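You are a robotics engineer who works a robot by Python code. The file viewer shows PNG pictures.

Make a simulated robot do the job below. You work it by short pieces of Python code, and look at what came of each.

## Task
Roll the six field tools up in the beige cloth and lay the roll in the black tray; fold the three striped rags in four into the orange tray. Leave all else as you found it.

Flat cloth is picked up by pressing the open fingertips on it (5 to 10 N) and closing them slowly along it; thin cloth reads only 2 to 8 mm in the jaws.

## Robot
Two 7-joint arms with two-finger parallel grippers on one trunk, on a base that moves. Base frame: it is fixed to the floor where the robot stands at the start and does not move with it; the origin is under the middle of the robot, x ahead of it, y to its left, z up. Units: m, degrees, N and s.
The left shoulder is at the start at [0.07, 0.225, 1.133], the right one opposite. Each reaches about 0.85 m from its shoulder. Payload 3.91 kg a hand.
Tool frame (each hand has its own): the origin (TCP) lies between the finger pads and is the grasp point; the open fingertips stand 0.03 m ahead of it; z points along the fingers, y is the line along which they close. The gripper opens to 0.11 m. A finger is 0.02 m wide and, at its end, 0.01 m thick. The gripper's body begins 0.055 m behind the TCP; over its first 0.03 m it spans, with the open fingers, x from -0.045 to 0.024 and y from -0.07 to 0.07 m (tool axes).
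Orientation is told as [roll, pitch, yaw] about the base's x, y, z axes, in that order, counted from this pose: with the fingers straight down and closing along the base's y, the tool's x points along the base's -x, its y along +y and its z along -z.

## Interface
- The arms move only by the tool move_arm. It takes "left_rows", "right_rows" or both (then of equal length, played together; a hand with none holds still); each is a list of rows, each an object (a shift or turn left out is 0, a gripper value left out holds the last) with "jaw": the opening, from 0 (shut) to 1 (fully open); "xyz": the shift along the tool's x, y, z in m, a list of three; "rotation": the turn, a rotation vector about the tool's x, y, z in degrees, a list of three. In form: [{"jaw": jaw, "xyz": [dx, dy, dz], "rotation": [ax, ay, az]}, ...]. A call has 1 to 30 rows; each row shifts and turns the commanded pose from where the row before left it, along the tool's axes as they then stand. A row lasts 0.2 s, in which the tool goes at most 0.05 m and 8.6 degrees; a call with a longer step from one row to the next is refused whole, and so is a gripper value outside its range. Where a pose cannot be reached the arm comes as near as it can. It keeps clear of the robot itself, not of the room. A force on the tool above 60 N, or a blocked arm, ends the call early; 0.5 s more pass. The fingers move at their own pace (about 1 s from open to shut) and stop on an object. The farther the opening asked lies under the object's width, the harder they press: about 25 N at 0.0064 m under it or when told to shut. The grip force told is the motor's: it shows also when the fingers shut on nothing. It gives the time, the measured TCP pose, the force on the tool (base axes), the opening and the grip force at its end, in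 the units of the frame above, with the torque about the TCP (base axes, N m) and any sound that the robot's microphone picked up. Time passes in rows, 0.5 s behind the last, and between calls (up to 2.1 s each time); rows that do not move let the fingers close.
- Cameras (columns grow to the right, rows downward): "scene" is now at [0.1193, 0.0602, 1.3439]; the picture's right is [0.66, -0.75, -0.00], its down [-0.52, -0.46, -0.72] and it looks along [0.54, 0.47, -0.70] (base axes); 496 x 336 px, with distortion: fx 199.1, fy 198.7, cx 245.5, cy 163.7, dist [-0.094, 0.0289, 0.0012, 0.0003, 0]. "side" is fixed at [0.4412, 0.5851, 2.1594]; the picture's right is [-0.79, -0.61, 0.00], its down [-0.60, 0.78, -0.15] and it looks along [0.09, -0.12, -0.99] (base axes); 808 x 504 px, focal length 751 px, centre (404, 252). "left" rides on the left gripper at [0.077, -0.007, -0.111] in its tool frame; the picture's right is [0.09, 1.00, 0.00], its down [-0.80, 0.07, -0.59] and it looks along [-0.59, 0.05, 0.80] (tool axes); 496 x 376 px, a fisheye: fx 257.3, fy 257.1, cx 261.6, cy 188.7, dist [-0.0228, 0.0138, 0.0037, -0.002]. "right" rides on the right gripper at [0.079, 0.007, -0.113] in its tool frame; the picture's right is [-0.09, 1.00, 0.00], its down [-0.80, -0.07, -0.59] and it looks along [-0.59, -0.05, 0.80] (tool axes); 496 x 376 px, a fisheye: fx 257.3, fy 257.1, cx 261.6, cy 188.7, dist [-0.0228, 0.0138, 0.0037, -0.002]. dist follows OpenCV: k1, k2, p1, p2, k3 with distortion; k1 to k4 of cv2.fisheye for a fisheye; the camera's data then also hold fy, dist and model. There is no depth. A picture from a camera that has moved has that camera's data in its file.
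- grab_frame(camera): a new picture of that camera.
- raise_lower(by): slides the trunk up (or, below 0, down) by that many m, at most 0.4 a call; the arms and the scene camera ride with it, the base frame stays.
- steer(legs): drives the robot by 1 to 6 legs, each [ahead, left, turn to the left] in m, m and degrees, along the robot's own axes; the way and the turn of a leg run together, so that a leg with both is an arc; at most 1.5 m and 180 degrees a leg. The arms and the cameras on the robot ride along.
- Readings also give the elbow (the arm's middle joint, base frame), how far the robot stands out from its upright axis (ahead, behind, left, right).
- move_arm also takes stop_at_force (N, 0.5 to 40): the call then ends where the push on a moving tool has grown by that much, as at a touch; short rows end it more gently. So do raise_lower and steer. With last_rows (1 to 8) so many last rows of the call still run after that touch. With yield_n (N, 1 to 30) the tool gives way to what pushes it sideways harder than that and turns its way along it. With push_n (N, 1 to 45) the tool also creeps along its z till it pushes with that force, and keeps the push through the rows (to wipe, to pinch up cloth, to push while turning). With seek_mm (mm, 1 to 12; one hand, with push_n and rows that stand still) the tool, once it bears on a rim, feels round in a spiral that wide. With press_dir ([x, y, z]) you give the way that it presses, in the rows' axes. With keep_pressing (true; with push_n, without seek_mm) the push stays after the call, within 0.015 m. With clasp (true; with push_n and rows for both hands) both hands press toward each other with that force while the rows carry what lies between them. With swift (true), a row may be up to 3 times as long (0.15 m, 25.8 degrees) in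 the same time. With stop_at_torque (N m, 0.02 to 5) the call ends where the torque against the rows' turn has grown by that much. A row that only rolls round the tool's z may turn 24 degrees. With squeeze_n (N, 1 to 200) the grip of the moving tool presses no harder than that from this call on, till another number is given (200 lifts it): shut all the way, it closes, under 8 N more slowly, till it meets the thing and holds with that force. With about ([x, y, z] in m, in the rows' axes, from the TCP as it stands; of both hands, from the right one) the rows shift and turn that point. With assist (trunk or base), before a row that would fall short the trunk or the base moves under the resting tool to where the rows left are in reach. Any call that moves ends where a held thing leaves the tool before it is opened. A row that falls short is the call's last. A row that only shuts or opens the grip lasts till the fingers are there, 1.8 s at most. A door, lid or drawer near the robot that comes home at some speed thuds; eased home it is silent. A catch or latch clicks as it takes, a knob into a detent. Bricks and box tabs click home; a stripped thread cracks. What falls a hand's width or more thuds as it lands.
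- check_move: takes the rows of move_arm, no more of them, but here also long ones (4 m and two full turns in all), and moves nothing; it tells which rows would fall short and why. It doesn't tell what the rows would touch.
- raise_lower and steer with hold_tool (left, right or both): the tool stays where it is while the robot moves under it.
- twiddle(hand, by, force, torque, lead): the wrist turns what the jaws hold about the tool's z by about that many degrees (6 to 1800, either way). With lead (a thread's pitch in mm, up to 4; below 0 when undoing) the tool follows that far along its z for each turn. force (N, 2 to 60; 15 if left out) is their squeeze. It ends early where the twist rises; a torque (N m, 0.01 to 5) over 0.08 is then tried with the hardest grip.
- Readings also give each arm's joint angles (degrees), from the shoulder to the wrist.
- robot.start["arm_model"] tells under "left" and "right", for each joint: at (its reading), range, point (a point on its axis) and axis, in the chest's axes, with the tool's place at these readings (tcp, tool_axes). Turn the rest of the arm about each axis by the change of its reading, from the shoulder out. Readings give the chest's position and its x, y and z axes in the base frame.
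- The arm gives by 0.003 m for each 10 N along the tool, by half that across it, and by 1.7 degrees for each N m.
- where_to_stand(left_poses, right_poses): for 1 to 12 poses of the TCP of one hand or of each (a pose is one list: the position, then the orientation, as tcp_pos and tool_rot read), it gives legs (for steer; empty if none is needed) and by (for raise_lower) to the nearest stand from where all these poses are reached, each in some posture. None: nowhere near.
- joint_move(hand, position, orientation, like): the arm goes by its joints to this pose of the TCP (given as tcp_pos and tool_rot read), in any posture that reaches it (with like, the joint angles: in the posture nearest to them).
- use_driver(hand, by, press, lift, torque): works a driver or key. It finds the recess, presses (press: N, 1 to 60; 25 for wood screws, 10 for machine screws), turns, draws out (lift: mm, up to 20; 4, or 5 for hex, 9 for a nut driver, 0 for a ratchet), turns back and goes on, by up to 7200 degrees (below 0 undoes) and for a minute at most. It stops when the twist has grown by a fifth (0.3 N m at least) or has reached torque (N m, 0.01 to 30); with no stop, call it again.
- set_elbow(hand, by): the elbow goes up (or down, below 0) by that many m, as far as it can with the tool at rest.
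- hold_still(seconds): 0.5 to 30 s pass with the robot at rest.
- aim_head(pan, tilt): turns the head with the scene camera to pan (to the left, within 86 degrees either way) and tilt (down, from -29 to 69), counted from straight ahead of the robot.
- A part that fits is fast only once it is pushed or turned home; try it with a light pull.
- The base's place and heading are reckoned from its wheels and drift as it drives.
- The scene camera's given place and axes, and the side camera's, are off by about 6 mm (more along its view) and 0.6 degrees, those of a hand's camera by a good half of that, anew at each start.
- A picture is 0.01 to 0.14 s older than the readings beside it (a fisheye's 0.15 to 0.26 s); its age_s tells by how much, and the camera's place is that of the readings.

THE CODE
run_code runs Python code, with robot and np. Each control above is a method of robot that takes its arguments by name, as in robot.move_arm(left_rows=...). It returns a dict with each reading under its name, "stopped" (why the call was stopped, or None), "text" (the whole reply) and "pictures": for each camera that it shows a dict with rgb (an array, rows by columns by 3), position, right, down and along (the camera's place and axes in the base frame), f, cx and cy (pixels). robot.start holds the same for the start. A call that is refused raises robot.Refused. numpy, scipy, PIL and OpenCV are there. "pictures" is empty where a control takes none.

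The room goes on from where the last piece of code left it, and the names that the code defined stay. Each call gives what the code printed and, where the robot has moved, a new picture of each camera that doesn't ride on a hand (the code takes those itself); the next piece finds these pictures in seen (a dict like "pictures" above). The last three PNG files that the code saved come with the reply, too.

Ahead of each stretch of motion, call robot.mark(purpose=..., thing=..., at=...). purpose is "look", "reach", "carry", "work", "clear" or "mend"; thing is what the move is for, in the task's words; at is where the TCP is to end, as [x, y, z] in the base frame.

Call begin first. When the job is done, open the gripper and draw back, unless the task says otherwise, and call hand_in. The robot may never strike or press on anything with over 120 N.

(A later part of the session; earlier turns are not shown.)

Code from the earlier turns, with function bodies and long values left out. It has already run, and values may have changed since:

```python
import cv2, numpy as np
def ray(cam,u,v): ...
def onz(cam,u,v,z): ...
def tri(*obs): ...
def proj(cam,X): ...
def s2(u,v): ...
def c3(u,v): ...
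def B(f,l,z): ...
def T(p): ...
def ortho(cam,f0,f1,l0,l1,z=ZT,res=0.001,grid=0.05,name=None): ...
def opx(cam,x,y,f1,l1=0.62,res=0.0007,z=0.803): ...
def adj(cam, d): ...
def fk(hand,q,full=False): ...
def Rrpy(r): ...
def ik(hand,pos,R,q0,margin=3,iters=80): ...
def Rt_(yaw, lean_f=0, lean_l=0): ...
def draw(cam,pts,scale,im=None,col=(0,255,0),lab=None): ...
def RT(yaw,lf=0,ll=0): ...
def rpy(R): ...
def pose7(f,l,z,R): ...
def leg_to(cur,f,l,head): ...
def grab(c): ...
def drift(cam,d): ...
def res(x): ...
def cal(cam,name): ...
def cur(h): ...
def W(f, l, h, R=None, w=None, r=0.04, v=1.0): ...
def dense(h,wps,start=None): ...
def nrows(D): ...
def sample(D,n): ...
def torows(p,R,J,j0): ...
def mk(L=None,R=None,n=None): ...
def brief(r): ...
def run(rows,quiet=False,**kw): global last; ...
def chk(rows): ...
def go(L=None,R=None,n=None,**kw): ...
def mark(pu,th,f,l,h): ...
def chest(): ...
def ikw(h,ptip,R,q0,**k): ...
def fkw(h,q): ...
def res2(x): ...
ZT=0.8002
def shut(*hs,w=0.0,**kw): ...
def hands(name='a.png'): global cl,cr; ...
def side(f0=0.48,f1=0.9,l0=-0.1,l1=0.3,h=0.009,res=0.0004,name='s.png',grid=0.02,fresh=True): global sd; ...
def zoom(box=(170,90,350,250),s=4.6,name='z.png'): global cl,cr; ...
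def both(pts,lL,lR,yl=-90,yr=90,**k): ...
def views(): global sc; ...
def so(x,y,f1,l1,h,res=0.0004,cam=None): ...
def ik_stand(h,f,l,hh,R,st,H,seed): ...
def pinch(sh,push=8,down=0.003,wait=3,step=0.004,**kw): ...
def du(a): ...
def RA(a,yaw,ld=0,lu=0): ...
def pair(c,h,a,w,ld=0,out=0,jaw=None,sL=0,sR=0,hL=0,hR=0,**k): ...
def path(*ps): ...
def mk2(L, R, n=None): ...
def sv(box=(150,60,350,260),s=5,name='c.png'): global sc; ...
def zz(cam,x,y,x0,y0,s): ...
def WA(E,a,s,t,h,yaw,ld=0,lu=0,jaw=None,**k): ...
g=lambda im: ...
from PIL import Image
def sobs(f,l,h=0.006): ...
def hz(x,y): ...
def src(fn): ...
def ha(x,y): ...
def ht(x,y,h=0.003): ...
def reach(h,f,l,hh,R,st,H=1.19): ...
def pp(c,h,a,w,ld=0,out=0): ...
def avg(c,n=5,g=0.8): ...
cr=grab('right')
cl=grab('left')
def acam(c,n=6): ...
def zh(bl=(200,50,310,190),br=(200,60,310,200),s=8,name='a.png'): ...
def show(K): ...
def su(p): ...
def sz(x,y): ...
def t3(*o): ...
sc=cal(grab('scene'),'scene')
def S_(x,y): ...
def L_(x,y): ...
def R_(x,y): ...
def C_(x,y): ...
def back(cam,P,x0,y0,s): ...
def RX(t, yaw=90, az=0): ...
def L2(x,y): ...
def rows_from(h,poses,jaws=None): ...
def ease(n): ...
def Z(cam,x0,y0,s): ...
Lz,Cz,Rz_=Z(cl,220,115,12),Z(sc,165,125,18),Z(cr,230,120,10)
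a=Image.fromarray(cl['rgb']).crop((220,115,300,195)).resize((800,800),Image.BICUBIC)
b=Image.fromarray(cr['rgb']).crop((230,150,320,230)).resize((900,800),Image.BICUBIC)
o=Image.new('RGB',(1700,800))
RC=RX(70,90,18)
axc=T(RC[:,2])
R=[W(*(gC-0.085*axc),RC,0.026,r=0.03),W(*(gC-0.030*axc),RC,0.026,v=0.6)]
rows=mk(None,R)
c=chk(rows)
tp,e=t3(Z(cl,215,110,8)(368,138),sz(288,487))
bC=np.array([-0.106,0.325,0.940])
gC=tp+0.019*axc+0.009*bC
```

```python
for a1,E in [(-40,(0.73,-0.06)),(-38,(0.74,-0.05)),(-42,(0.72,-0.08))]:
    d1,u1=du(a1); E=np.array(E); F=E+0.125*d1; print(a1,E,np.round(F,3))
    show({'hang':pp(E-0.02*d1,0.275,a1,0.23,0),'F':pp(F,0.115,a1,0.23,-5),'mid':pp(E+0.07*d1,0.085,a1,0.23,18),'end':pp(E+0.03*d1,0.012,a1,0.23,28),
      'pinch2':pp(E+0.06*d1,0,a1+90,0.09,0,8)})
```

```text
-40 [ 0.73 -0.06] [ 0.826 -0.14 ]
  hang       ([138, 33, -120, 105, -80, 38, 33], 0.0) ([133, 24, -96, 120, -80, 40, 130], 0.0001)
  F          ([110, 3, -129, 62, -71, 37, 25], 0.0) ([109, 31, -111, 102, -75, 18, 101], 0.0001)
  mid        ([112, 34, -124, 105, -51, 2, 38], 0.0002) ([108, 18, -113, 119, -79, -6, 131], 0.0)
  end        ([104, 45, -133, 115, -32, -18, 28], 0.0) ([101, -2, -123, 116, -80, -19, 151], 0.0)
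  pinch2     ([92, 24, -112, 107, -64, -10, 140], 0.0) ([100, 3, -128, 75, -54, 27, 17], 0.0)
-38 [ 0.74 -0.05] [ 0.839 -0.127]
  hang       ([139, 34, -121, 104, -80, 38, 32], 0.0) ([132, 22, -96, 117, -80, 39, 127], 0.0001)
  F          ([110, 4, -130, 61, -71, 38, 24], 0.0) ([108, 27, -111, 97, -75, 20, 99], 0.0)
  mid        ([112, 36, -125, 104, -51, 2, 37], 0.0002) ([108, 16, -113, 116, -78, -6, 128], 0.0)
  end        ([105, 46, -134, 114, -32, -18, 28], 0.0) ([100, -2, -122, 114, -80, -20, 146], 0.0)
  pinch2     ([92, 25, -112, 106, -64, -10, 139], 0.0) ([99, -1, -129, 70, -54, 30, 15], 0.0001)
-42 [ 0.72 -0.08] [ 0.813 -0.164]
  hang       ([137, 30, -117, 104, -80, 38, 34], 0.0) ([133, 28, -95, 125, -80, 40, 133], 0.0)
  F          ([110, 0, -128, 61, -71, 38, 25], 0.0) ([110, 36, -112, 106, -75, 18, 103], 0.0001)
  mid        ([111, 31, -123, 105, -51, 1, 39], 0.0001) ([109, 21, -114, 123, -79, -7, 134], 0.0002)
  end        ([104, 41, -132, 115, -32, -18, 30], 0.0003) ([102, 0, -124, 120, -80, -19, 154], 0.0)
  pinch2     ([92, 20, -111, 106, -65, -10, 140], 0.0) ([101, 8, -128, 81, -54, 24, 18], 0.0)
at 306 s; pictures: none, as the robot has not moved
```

```python
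from scipy.spatial.transform import Slerp
a1=-38; d1,u1=du(a1); E=np.array([0.735,-0.045]); ch=E-0.02*d1; w0=0.215; hh=0.285
pL1=np.array([*(ch+w0/2*u1),hh]); pR1=np.array([*(ch-w0/2*u1),hh])
pL0=np.array([0.7405,0.0308,0.3596]); pR0=np.array([0.7345,0.0054,0.146])
PLs=[];PRs=[]
for s in ease(15):
    pl=pL0+(pL1-pL0)*np.array([s,s,s**2]); pr=pR0+(pR1-pR0)*np.array([s,s,1-(1-s)**1.5])
    PLs.append((B(pl[0],pl[1],ZT+pl[2]),RT(-270+(180+a1)*s,0,-30*(1-s))))
    PRs.append((B(pr[0],pr[1],ZT+pr[2]),RX(70*(1-s),90,18+(a1-18)*s)))
print([round(float(np.linalg.norm(a[0]-b[0])),3) for a,b in zip(PLs,PRs)])
rows={'left_rows':rows_from('left',PLs),'right_rows':rows_from('right',PRs)}
c=chk(rows)
if 'every row' in c['text']:
    mark('work','brown rag',ch[0],ch[1],hh)
    r=run(rows,swift=True); hands(); sv((120,40,360,280),4)
```

```text
[0.208, 0.199, 0.19, 0.18, 0.171, 0.164, 0.16, 0.159, 0.163, 0.17, 0.179, 0.189, 0.199, 0.208, 0.215]
15 rows: every row is in reach
left tip f,l,h [0.7856 0.0504 0.2859] rpy [   0.1    0.  -128. ] F [-1.4  1.3  0.7] open 0.0019 grip 25.1 q [ 146   32 -128  108  -74   42   36]
right tip f,l,h [ 0.6524 -0.1176  0.2859] rpy [-0.1  0.  52.3] F [ 0.5  1.9 -0.7] open 0.0019 grip 25.6 q [ 138   19 -101  117  -73   43  130]
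t 310.3 chest z 1.1948 stopped None ["left joints allow a turn about the tool's z of: [210.0, -140.0]", "right joints allow a turn about the tool's z of: [40.0, -320.0]"]
at 312 s; pictures: scene, side, a.png, c.png
```

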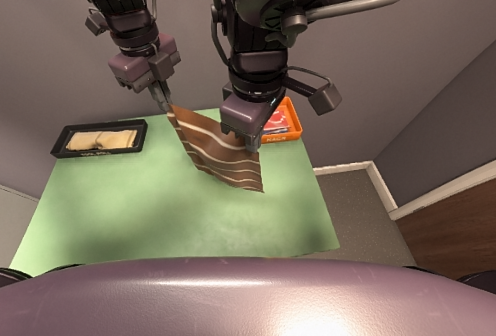

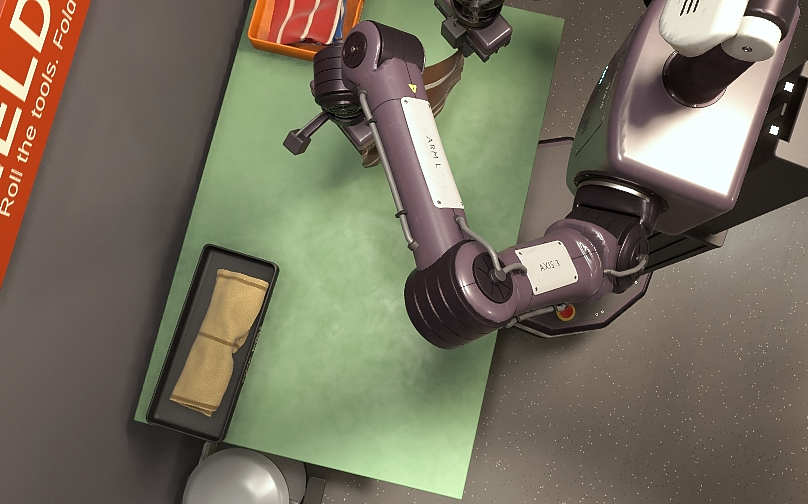

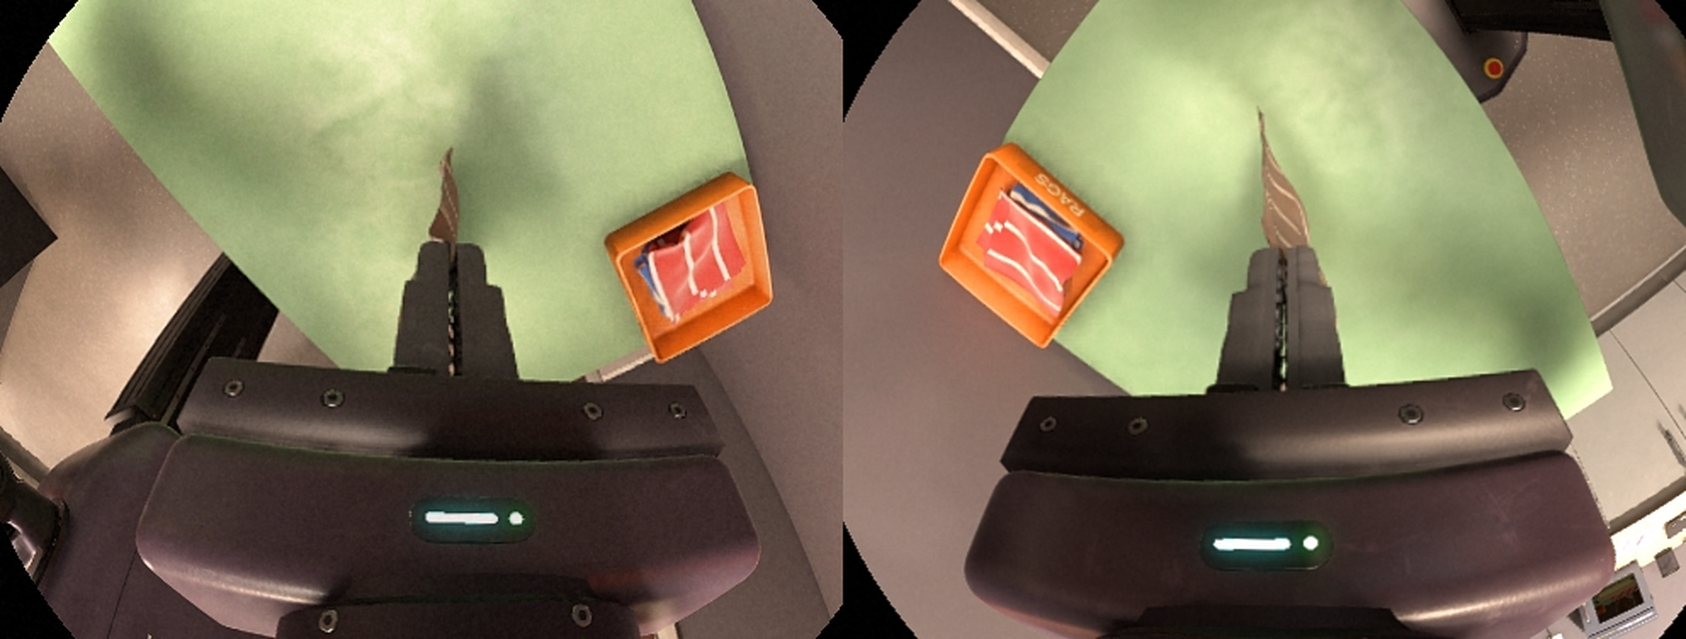

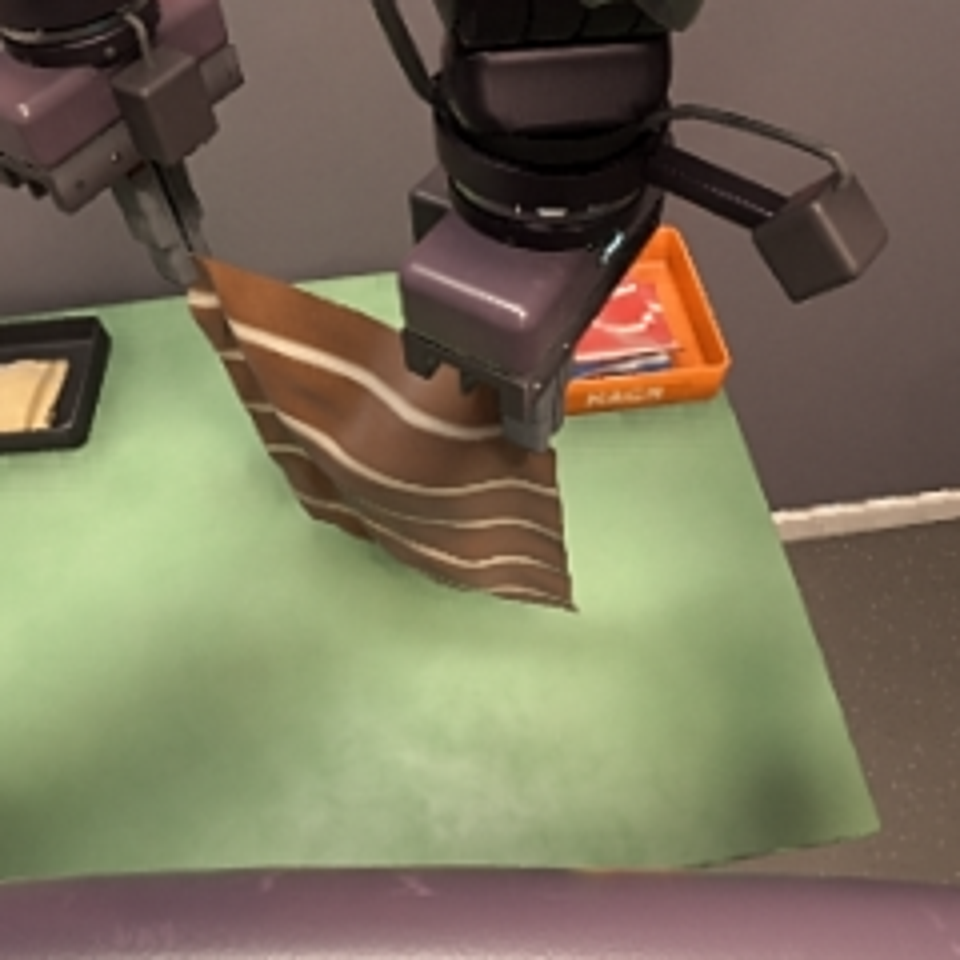

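```python
Sz=Z(sc,120,40,4)
def st_(p): 
    q=np.array(p[:2])-ch; return np.round([q@d1,q@u1,p[2]],4)
pB,e1=t3(ha(452,148),Sz(312,519)); pD,e2=t3(ha(1258,106),Sz(577,611))
print(pB,e1,st_(pB)); print(pD,e2,st_(pD)); print(np.linalg.norm(pB-pD))
zh((225,70,305,180),(215,50,305,180),8,'b.png')
s=avg('scene',6,0.8); s.crop((155,90,280,205)).resize((1125,1035),Image.BICUBIC).save('c.png')
```

```text
[0.7779 0.0325 0.0264] 0.0007 [0.0061 0.0875 0.0264]
[ 0.6489 -0.1556  0.0757] 0.0004 [ 0.0202 -0.1402  0.0757]
0.23335188021526632
at 312 s; pictures: b.png, c.png
```

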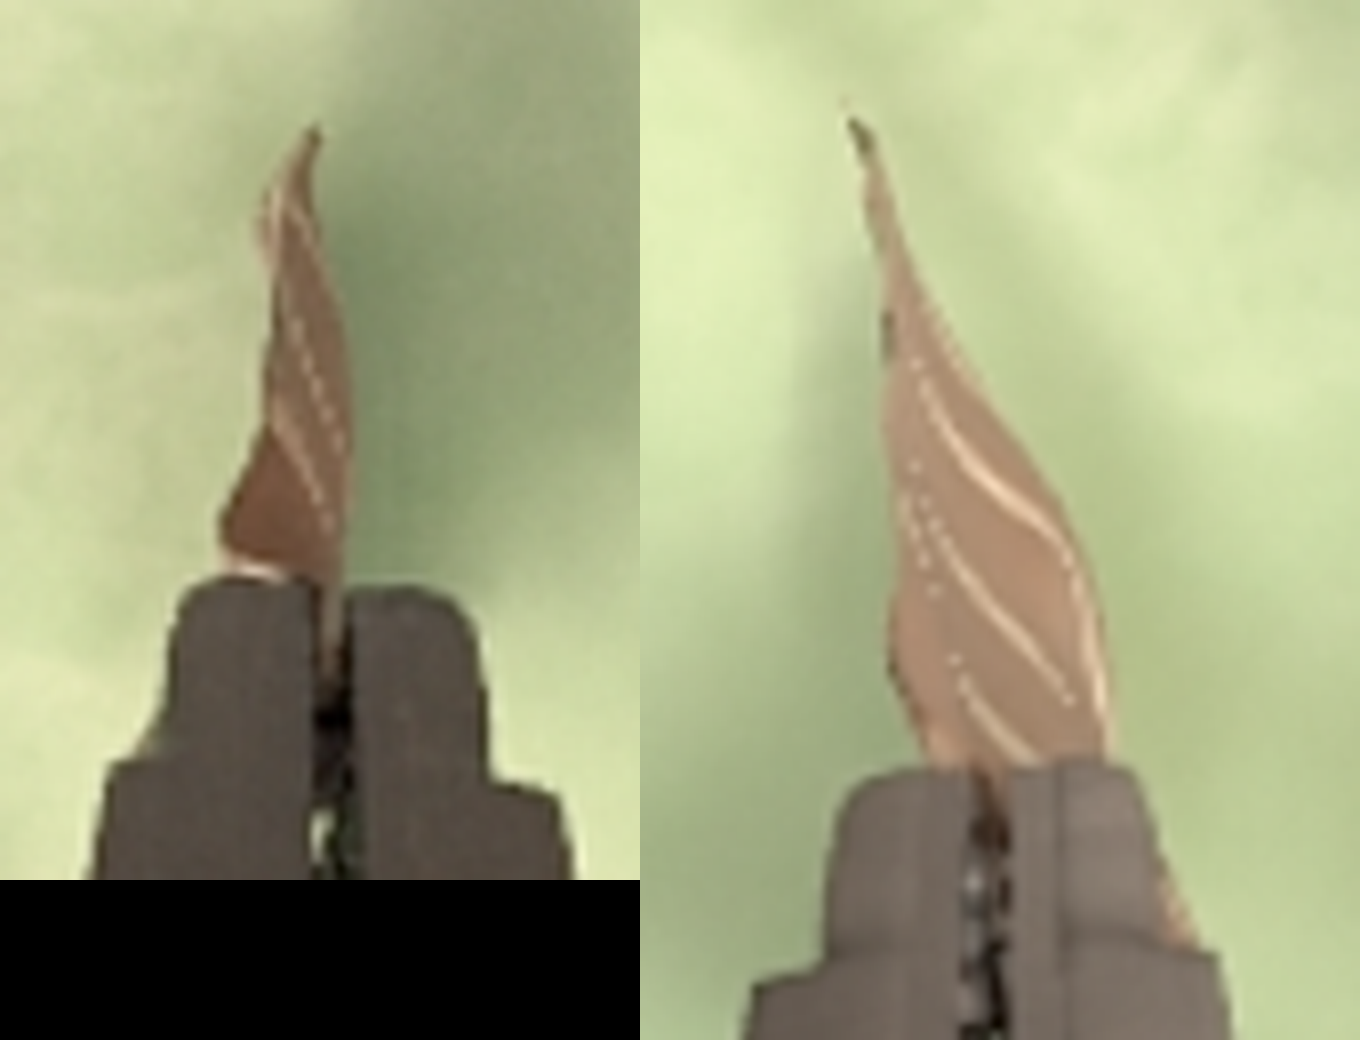

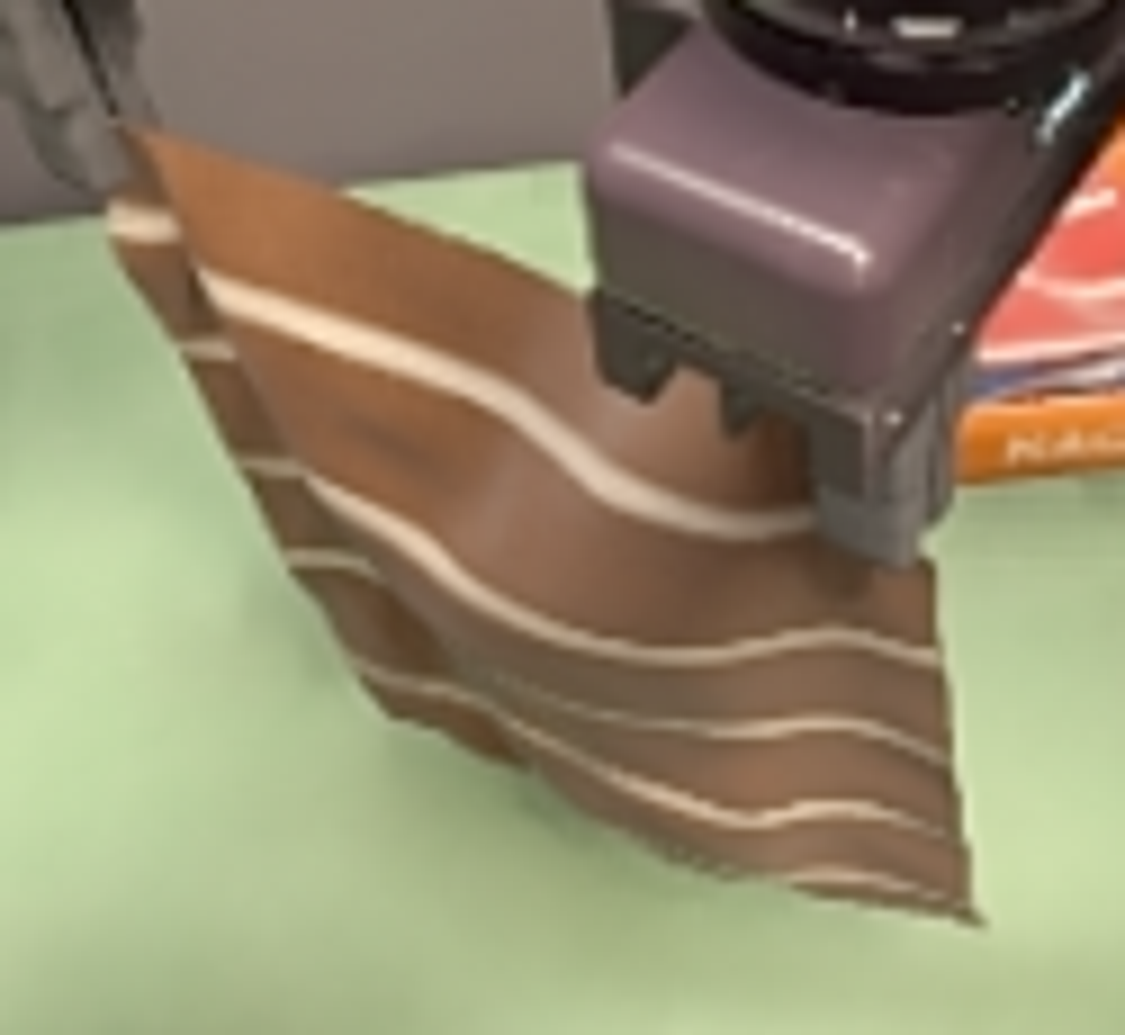

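```python
mark('work','brown rag',ch[0],ch[1],0.26)
L,R=path(pair(ch,0.278,a1,0.228,0,0,0.0,hR=-0.028,v=0.4))
r=run(mk2(L,R)); hands(); sv((120,40,360,280),4); zh((225,70,305,180),(215,50,305,180),8,'b.png')
```

```text
left tip f,l,h [0.789  0.0572 0.2779] rpy [   0.1    0.  -128. ] F [-0.3  0.3  2.6] open 0.0019 grip 24.7 q [ 146   33 -129  108  -74   41   35]
right tip f,l,h [ 0.6485 -0.1228  0.2497] rpy [-0.1  0.  51.8] F [ 0.1  1.2 -1. ] open 0.0019 grip 25.1 q [ 137   20 -105  121  -67   38  134]
t 313.0 chest z 1.1948 stopped None ["left joints allow a turn about the tool's z of: [210.0, -140.0]", "right joints allow a turn about the tool's z of: [40.0, -320.0]"]
at 314 s; pictures: scene, side, a.png, c.png, b.png
```

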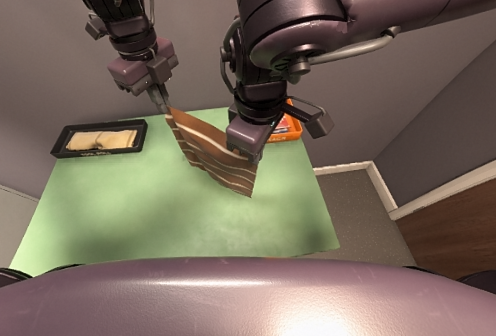

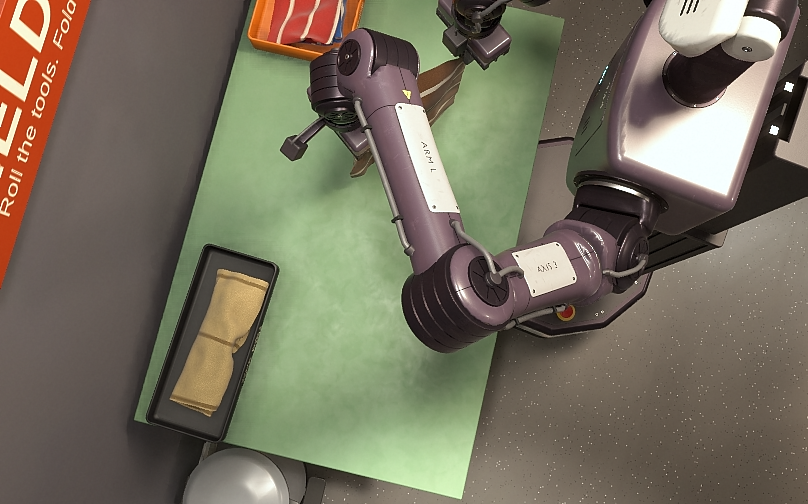

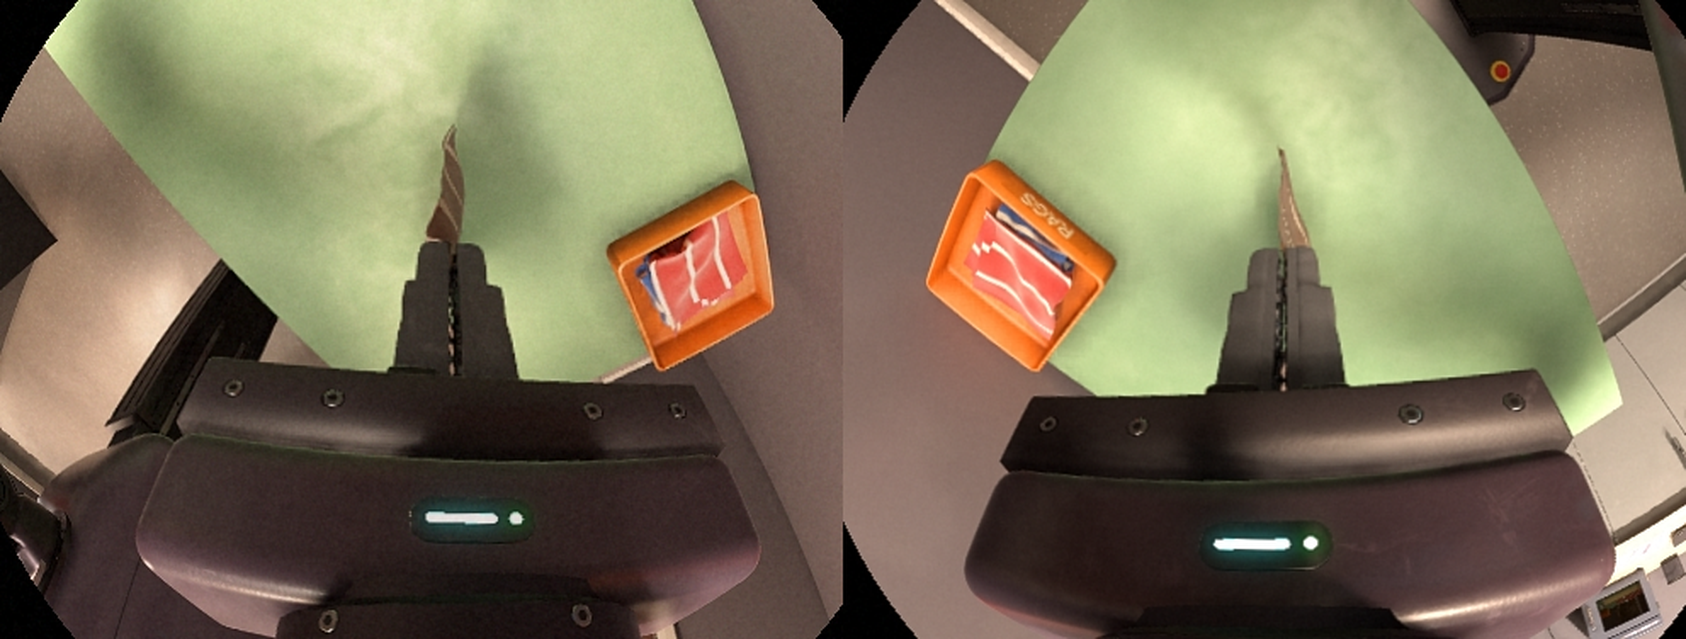

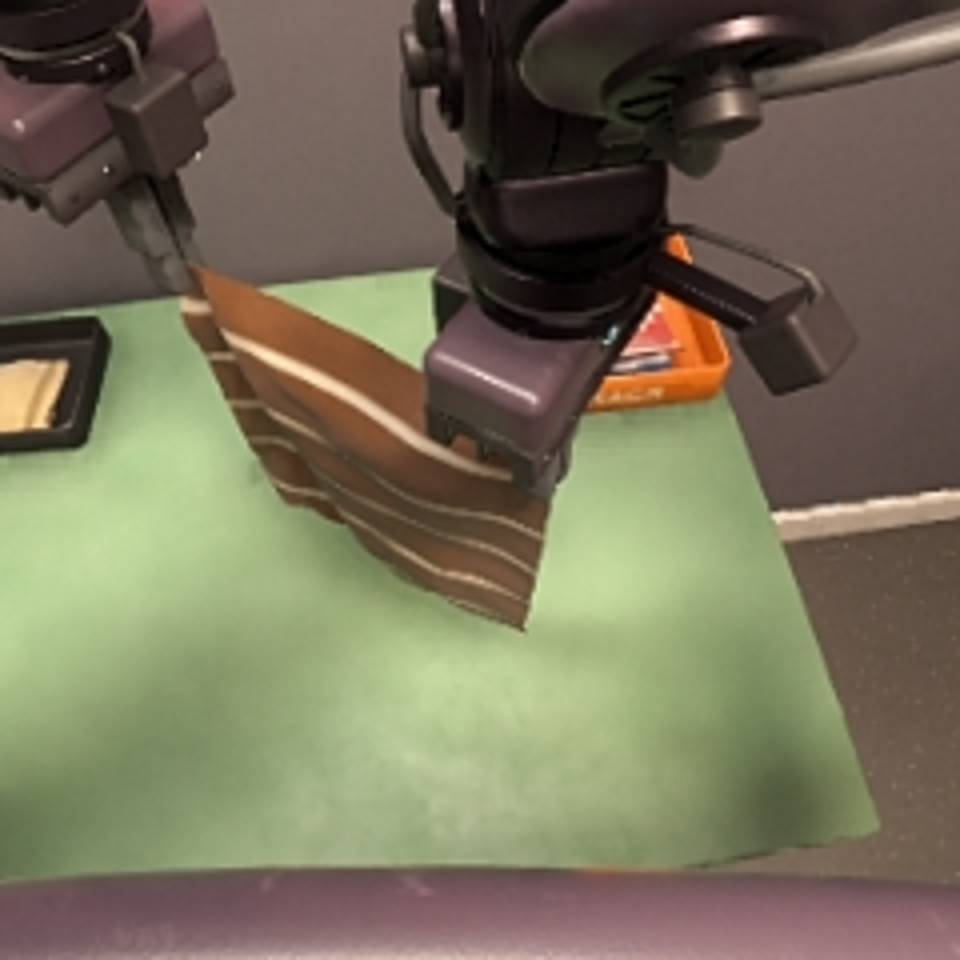

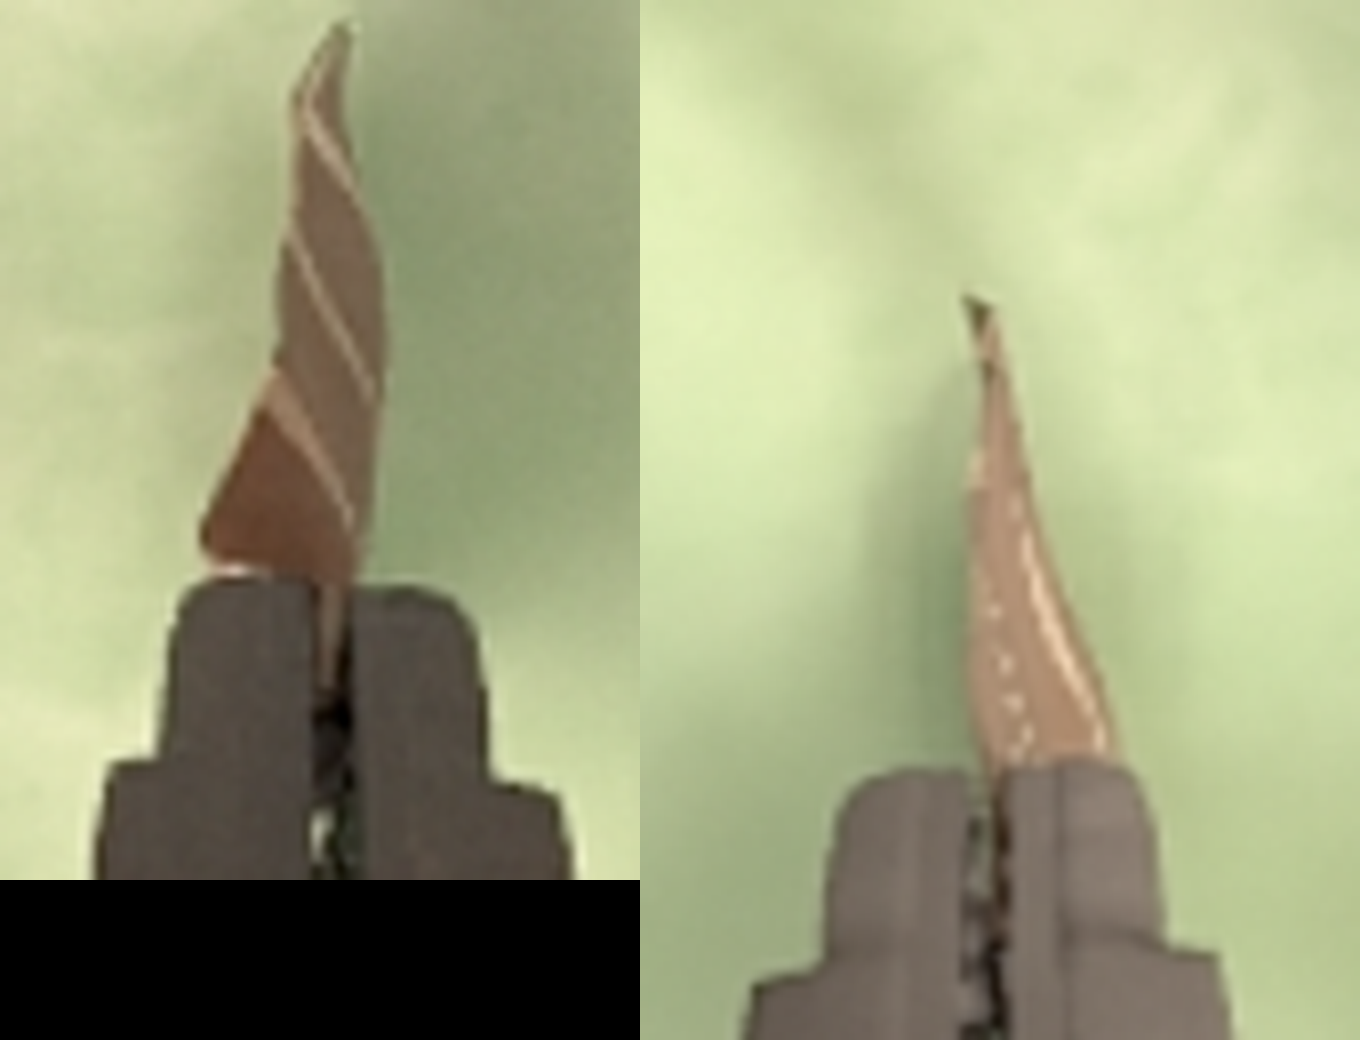

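```python
hands(); sv((120,40,360,280),4); Sz=Z(sc,120,40,4)
pB,e1=t3(ha(454,124),Sz(285,504)); pD,e2=t3(ha(1278,148),Sz(526,631))
print(pB,e1,st_(pB)); print(pD,e2,st_(pD)); print(np.linalg.norm(pB-pD))
sd=cal(grab('side'),'side'); sdd=dict(sd); sdd['position']=np.array(sd['position'])+B(-0.002,0.0035,0)
print(t3((sdd,350.5,176),Sz(285,504)), t3((sdd,350.5,176),ha(454,124)))
Lz=Z(cl,225,70,8)
for a,b in [((270,390),(210,356)),((288,235),(233,404)),((305,105),(249,438)),((210,568),(183,304))]: 
    p,e=t3(Lz(*a),Sz(*b)); print(st_(p),e)
```

```text
[0.7971 0.057  0.0217] 0.0011 [0.0061 0.1186 0.0217]
[ 0.6593 -0.1222  0.0275] 0.001 [ 0.0079 -0.1074  0.0275]
0.2261307586331413
(array([0.8056, 0.055 , 0.0147]), np.float64(0.0041)) (array([0.8009, 0.0662, 0.0746]), np.float64(0.0009))
[-0.0042  0.1135  0.2163] 0.002
[-0.0022  0.1159  0.1648] 0.0023
[0.0008 0.1224 0.1167] 0.0034
[-0.0078  0.1133  0.2628] 0.0033
at 314 s; pictures: a.png, c.png
```

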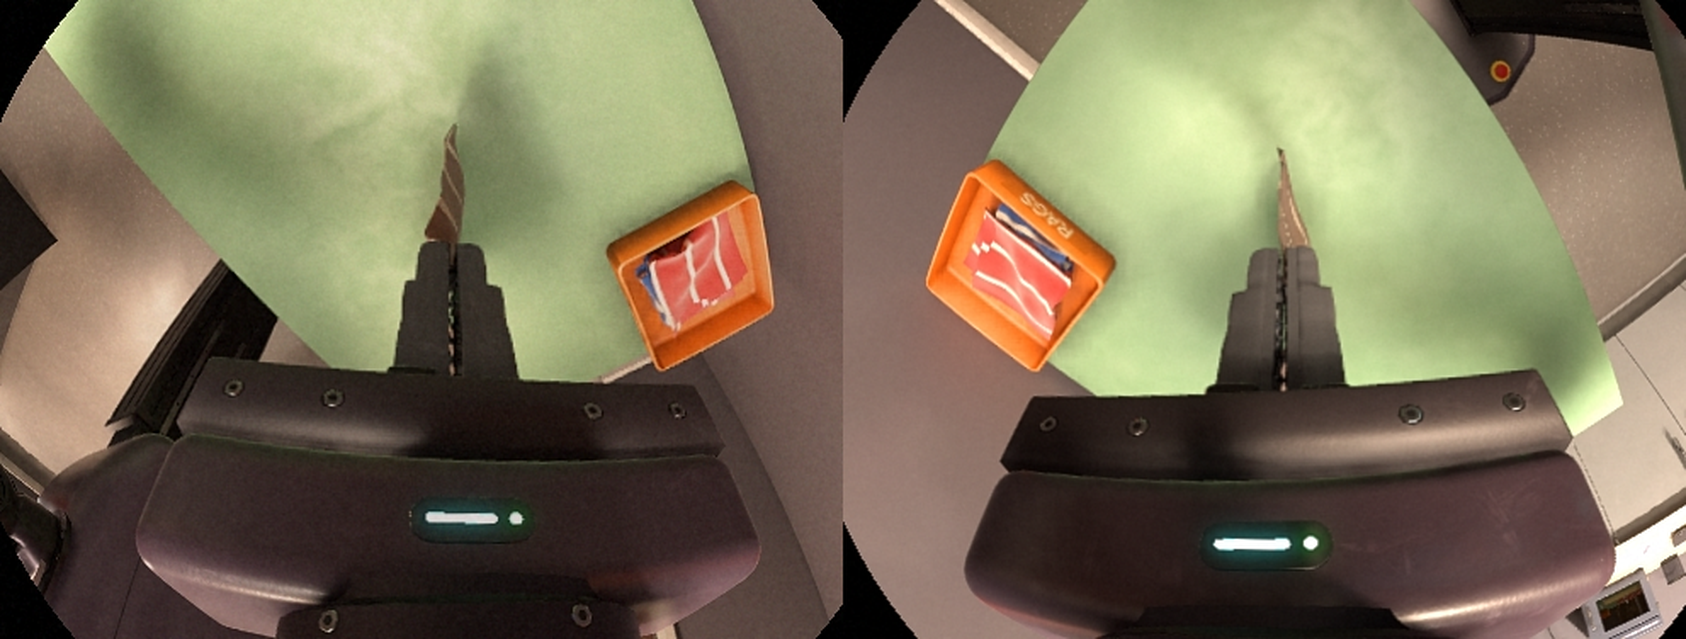

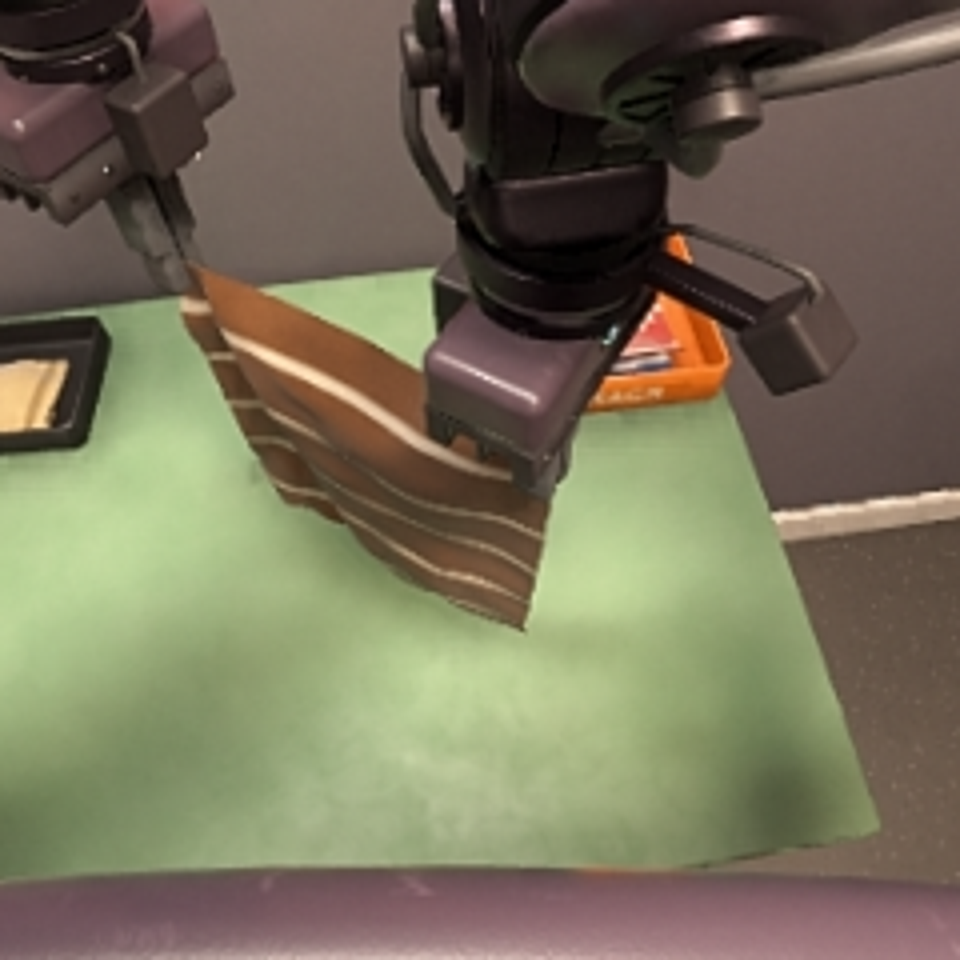

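```python
def pb(s,h,ld=0,w=0.236,oL=0,oR=0,hR=-0.017,sR=0,jaw=0.0,t=0,**k):
    c=ch+s*d1+t*u1; a=c+w/2*u1; b=c-w/2*u1+sR*d1
    return (W(a[0],a[1],h,RA(a1,-90,ld,-oL),jaw,**k),W(b[0],b[1],h+hR,RA(a1,90,ld,oR),jaw,**k))
mark('work','brown rag',*(ch+0.145*d1),0.118)
L,R=path(pb(-0.012,0.266,0,0.233,-4,r=0.008,v=0.4),pb(0.005,0.243,-2,0.236,-8,r=0.01,v=0.4),pb(0.06,0.198,-5,0.236,-10,r=0.02,v=0.5),pb(0.145,0.120,-5,0.236,-10,v=0.5))
rows=mk2(L,R); c=chk(rows)
if 'every row' in c['text']:
    r=run(rows); hands(); sv()
```

```text
13 rows: every row is in reach
left tip f,l,h [ 0.906  -0.0281  0.12  ] rpy [  -5.2    9.9 -128.4] F [-0.1 -0.5  1.7] open 0.0019 grip 25.2 q [ 115    1 -135   69  -68   33   33]
right tip f,l,h [ 0.7615 -0.2147  0.1018] rpy [ 5.2 -0.1 52.2] F [-0.1  0.6 -0.2] open 0.0019 grip 25.2 q [ 119   22 -128  102  -57   26  107]
t 317.4 chest z 1.1957 stopped None ["left joints allow a turn about the tool's z of: [210.0, -150.0]", "right joints allow a turn about the tool's z of: [70.0, -290.0]"]
at 317 s; pictures: scene, side, a.png, c.png
```

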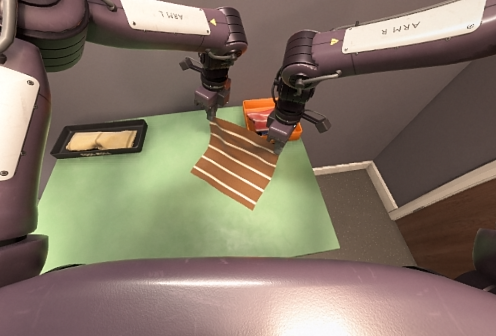

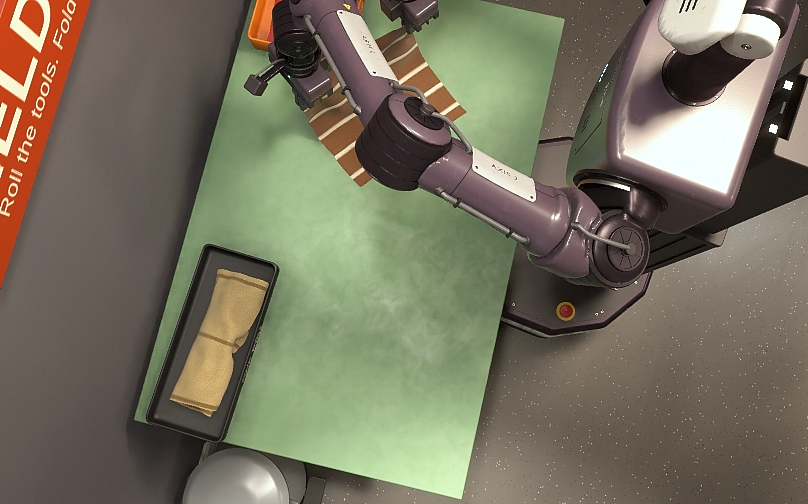

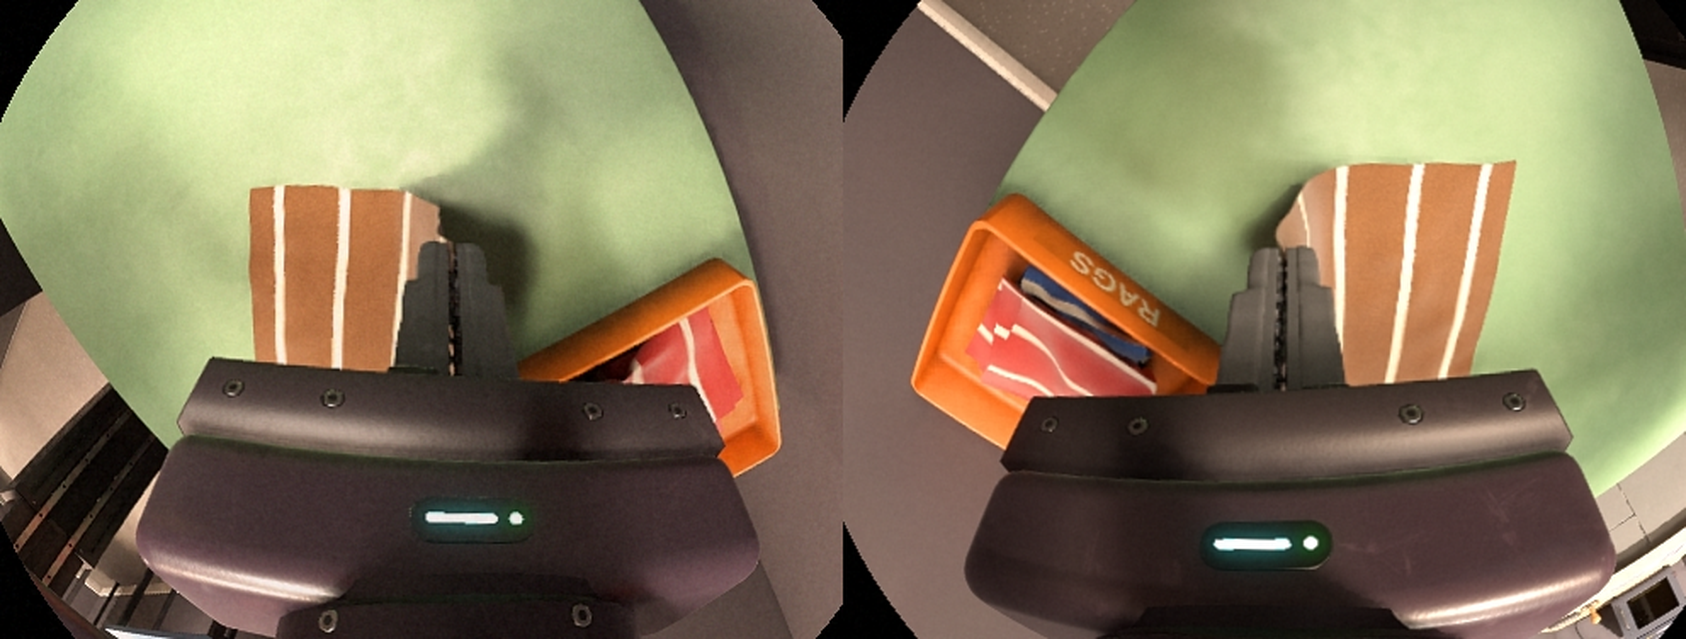

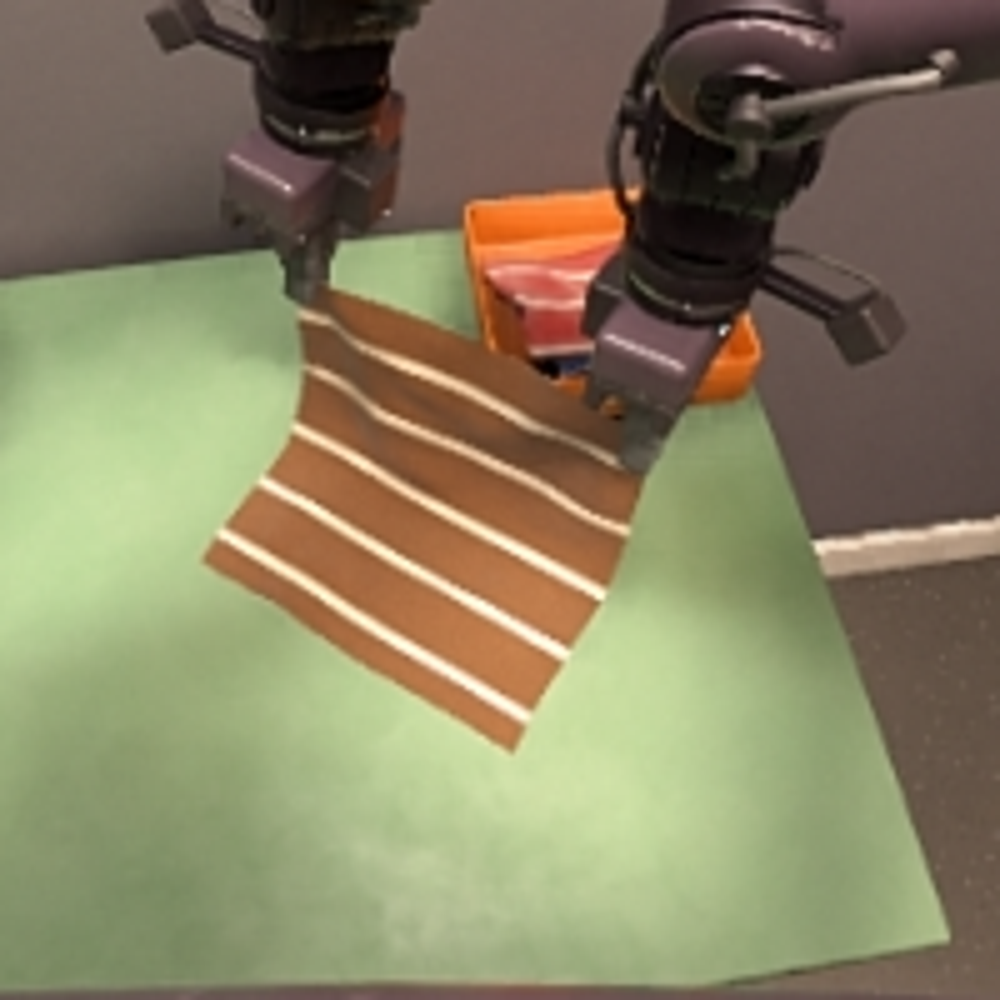

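```python
def s2(p): 
    q=np.array(p[:2])-ch; return np.round([q@d1,q@u1],4)
for n,p in [('B',(250,189)),('s5L',(279,186)),('s4L',(344,188)),('s3L',(408,193)),('mid edge L',(249,255)),('edge L2',(256,360)),('D',(1516,160)),('s5R',(1488,164)),('s4R',(1419,165)),('s3R',(1342,168)),('edgeR',(1500,260)),('edgeR2',(1470,370))]: print(n,ht(*p,0.001),s2(ht(*p,0.001)))
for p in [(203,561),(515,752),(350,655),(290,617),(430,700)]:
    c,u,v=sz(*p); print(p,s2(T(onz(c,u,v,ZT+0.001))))
print(s2(T(cur('left')[0])),s2(T(cur('right')[0])))
```

```text
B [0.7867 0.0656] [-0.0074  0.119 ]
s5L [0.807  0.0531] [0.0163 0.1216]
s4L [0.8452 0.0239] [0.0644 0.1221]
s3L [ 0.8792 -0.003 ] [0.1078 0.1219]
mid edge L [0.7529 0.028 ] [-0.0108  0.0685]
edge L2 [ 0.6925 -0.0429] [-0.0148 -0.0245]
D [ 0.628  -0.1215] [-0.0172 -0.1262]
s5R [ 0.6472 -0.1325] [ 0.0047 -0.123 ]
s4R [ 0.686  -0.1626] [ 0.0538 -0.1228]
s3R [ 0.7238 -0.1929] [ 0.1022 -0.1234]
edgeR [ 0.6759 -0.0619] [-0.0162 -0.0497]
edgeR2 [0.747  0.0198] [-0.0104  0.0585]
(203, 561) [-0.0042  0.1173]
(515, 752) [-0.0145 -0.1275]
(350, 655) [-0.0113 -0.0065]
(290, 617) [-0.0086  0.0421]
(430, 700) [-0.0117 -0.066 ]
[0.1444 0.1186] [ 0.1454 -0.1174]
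at 317 s; pictures: none, as the robot has not moved
```

```python
mark('work','brown rag',*(ch+0.031*d1),0.012)
L,R=path(pb(0.112,0.110,4,0.236,-9,r=0.015,v=0.5),pb(0.07,0.086,15,0.236,-7,hR=-0.015,sR=0.002,r=0.015,v=0.5),pb(0.04,0.046,25,0.236,-5,hR=-0.008,sR=0.006,r=0.01,v=0.4),pb(0.028,0.013,28,0.236,-3,hR=0,sR=0.007,v=0.3))
rows=mk2(L,R); c=chk(rows)
if 'every row' in c['text']:
    r=run(rows); hands(); sv()
```

```text
13 rows: every row is in reach
left tip f,l,h [0.8146 0.0435 0.0128] rpy [  27.8    3.2 -127.5] F [-2.1  1.7 -0.2] open 0.0019 grip 24.7 q [  97   55 -124  119  -39  -26   23]
right tip f,l,h [ 0.6751 -0.1468  0.0128] rpy [-28.2   0.   51.8] F [-0.6  1.9 -0.4] open 0.0019 grip 24.7 q [ 110  -13 -128  116  -69  -12  155]
t 321.1 chest z 1.1948 stopped None ["left joints allow a turn about the tool's z of: [200.0, -160.0]", "right joints allow a turn about the tool's z of: [20.0, -60.0]"]
at 321 s; pictures: scene, side, a.png, c.png
```

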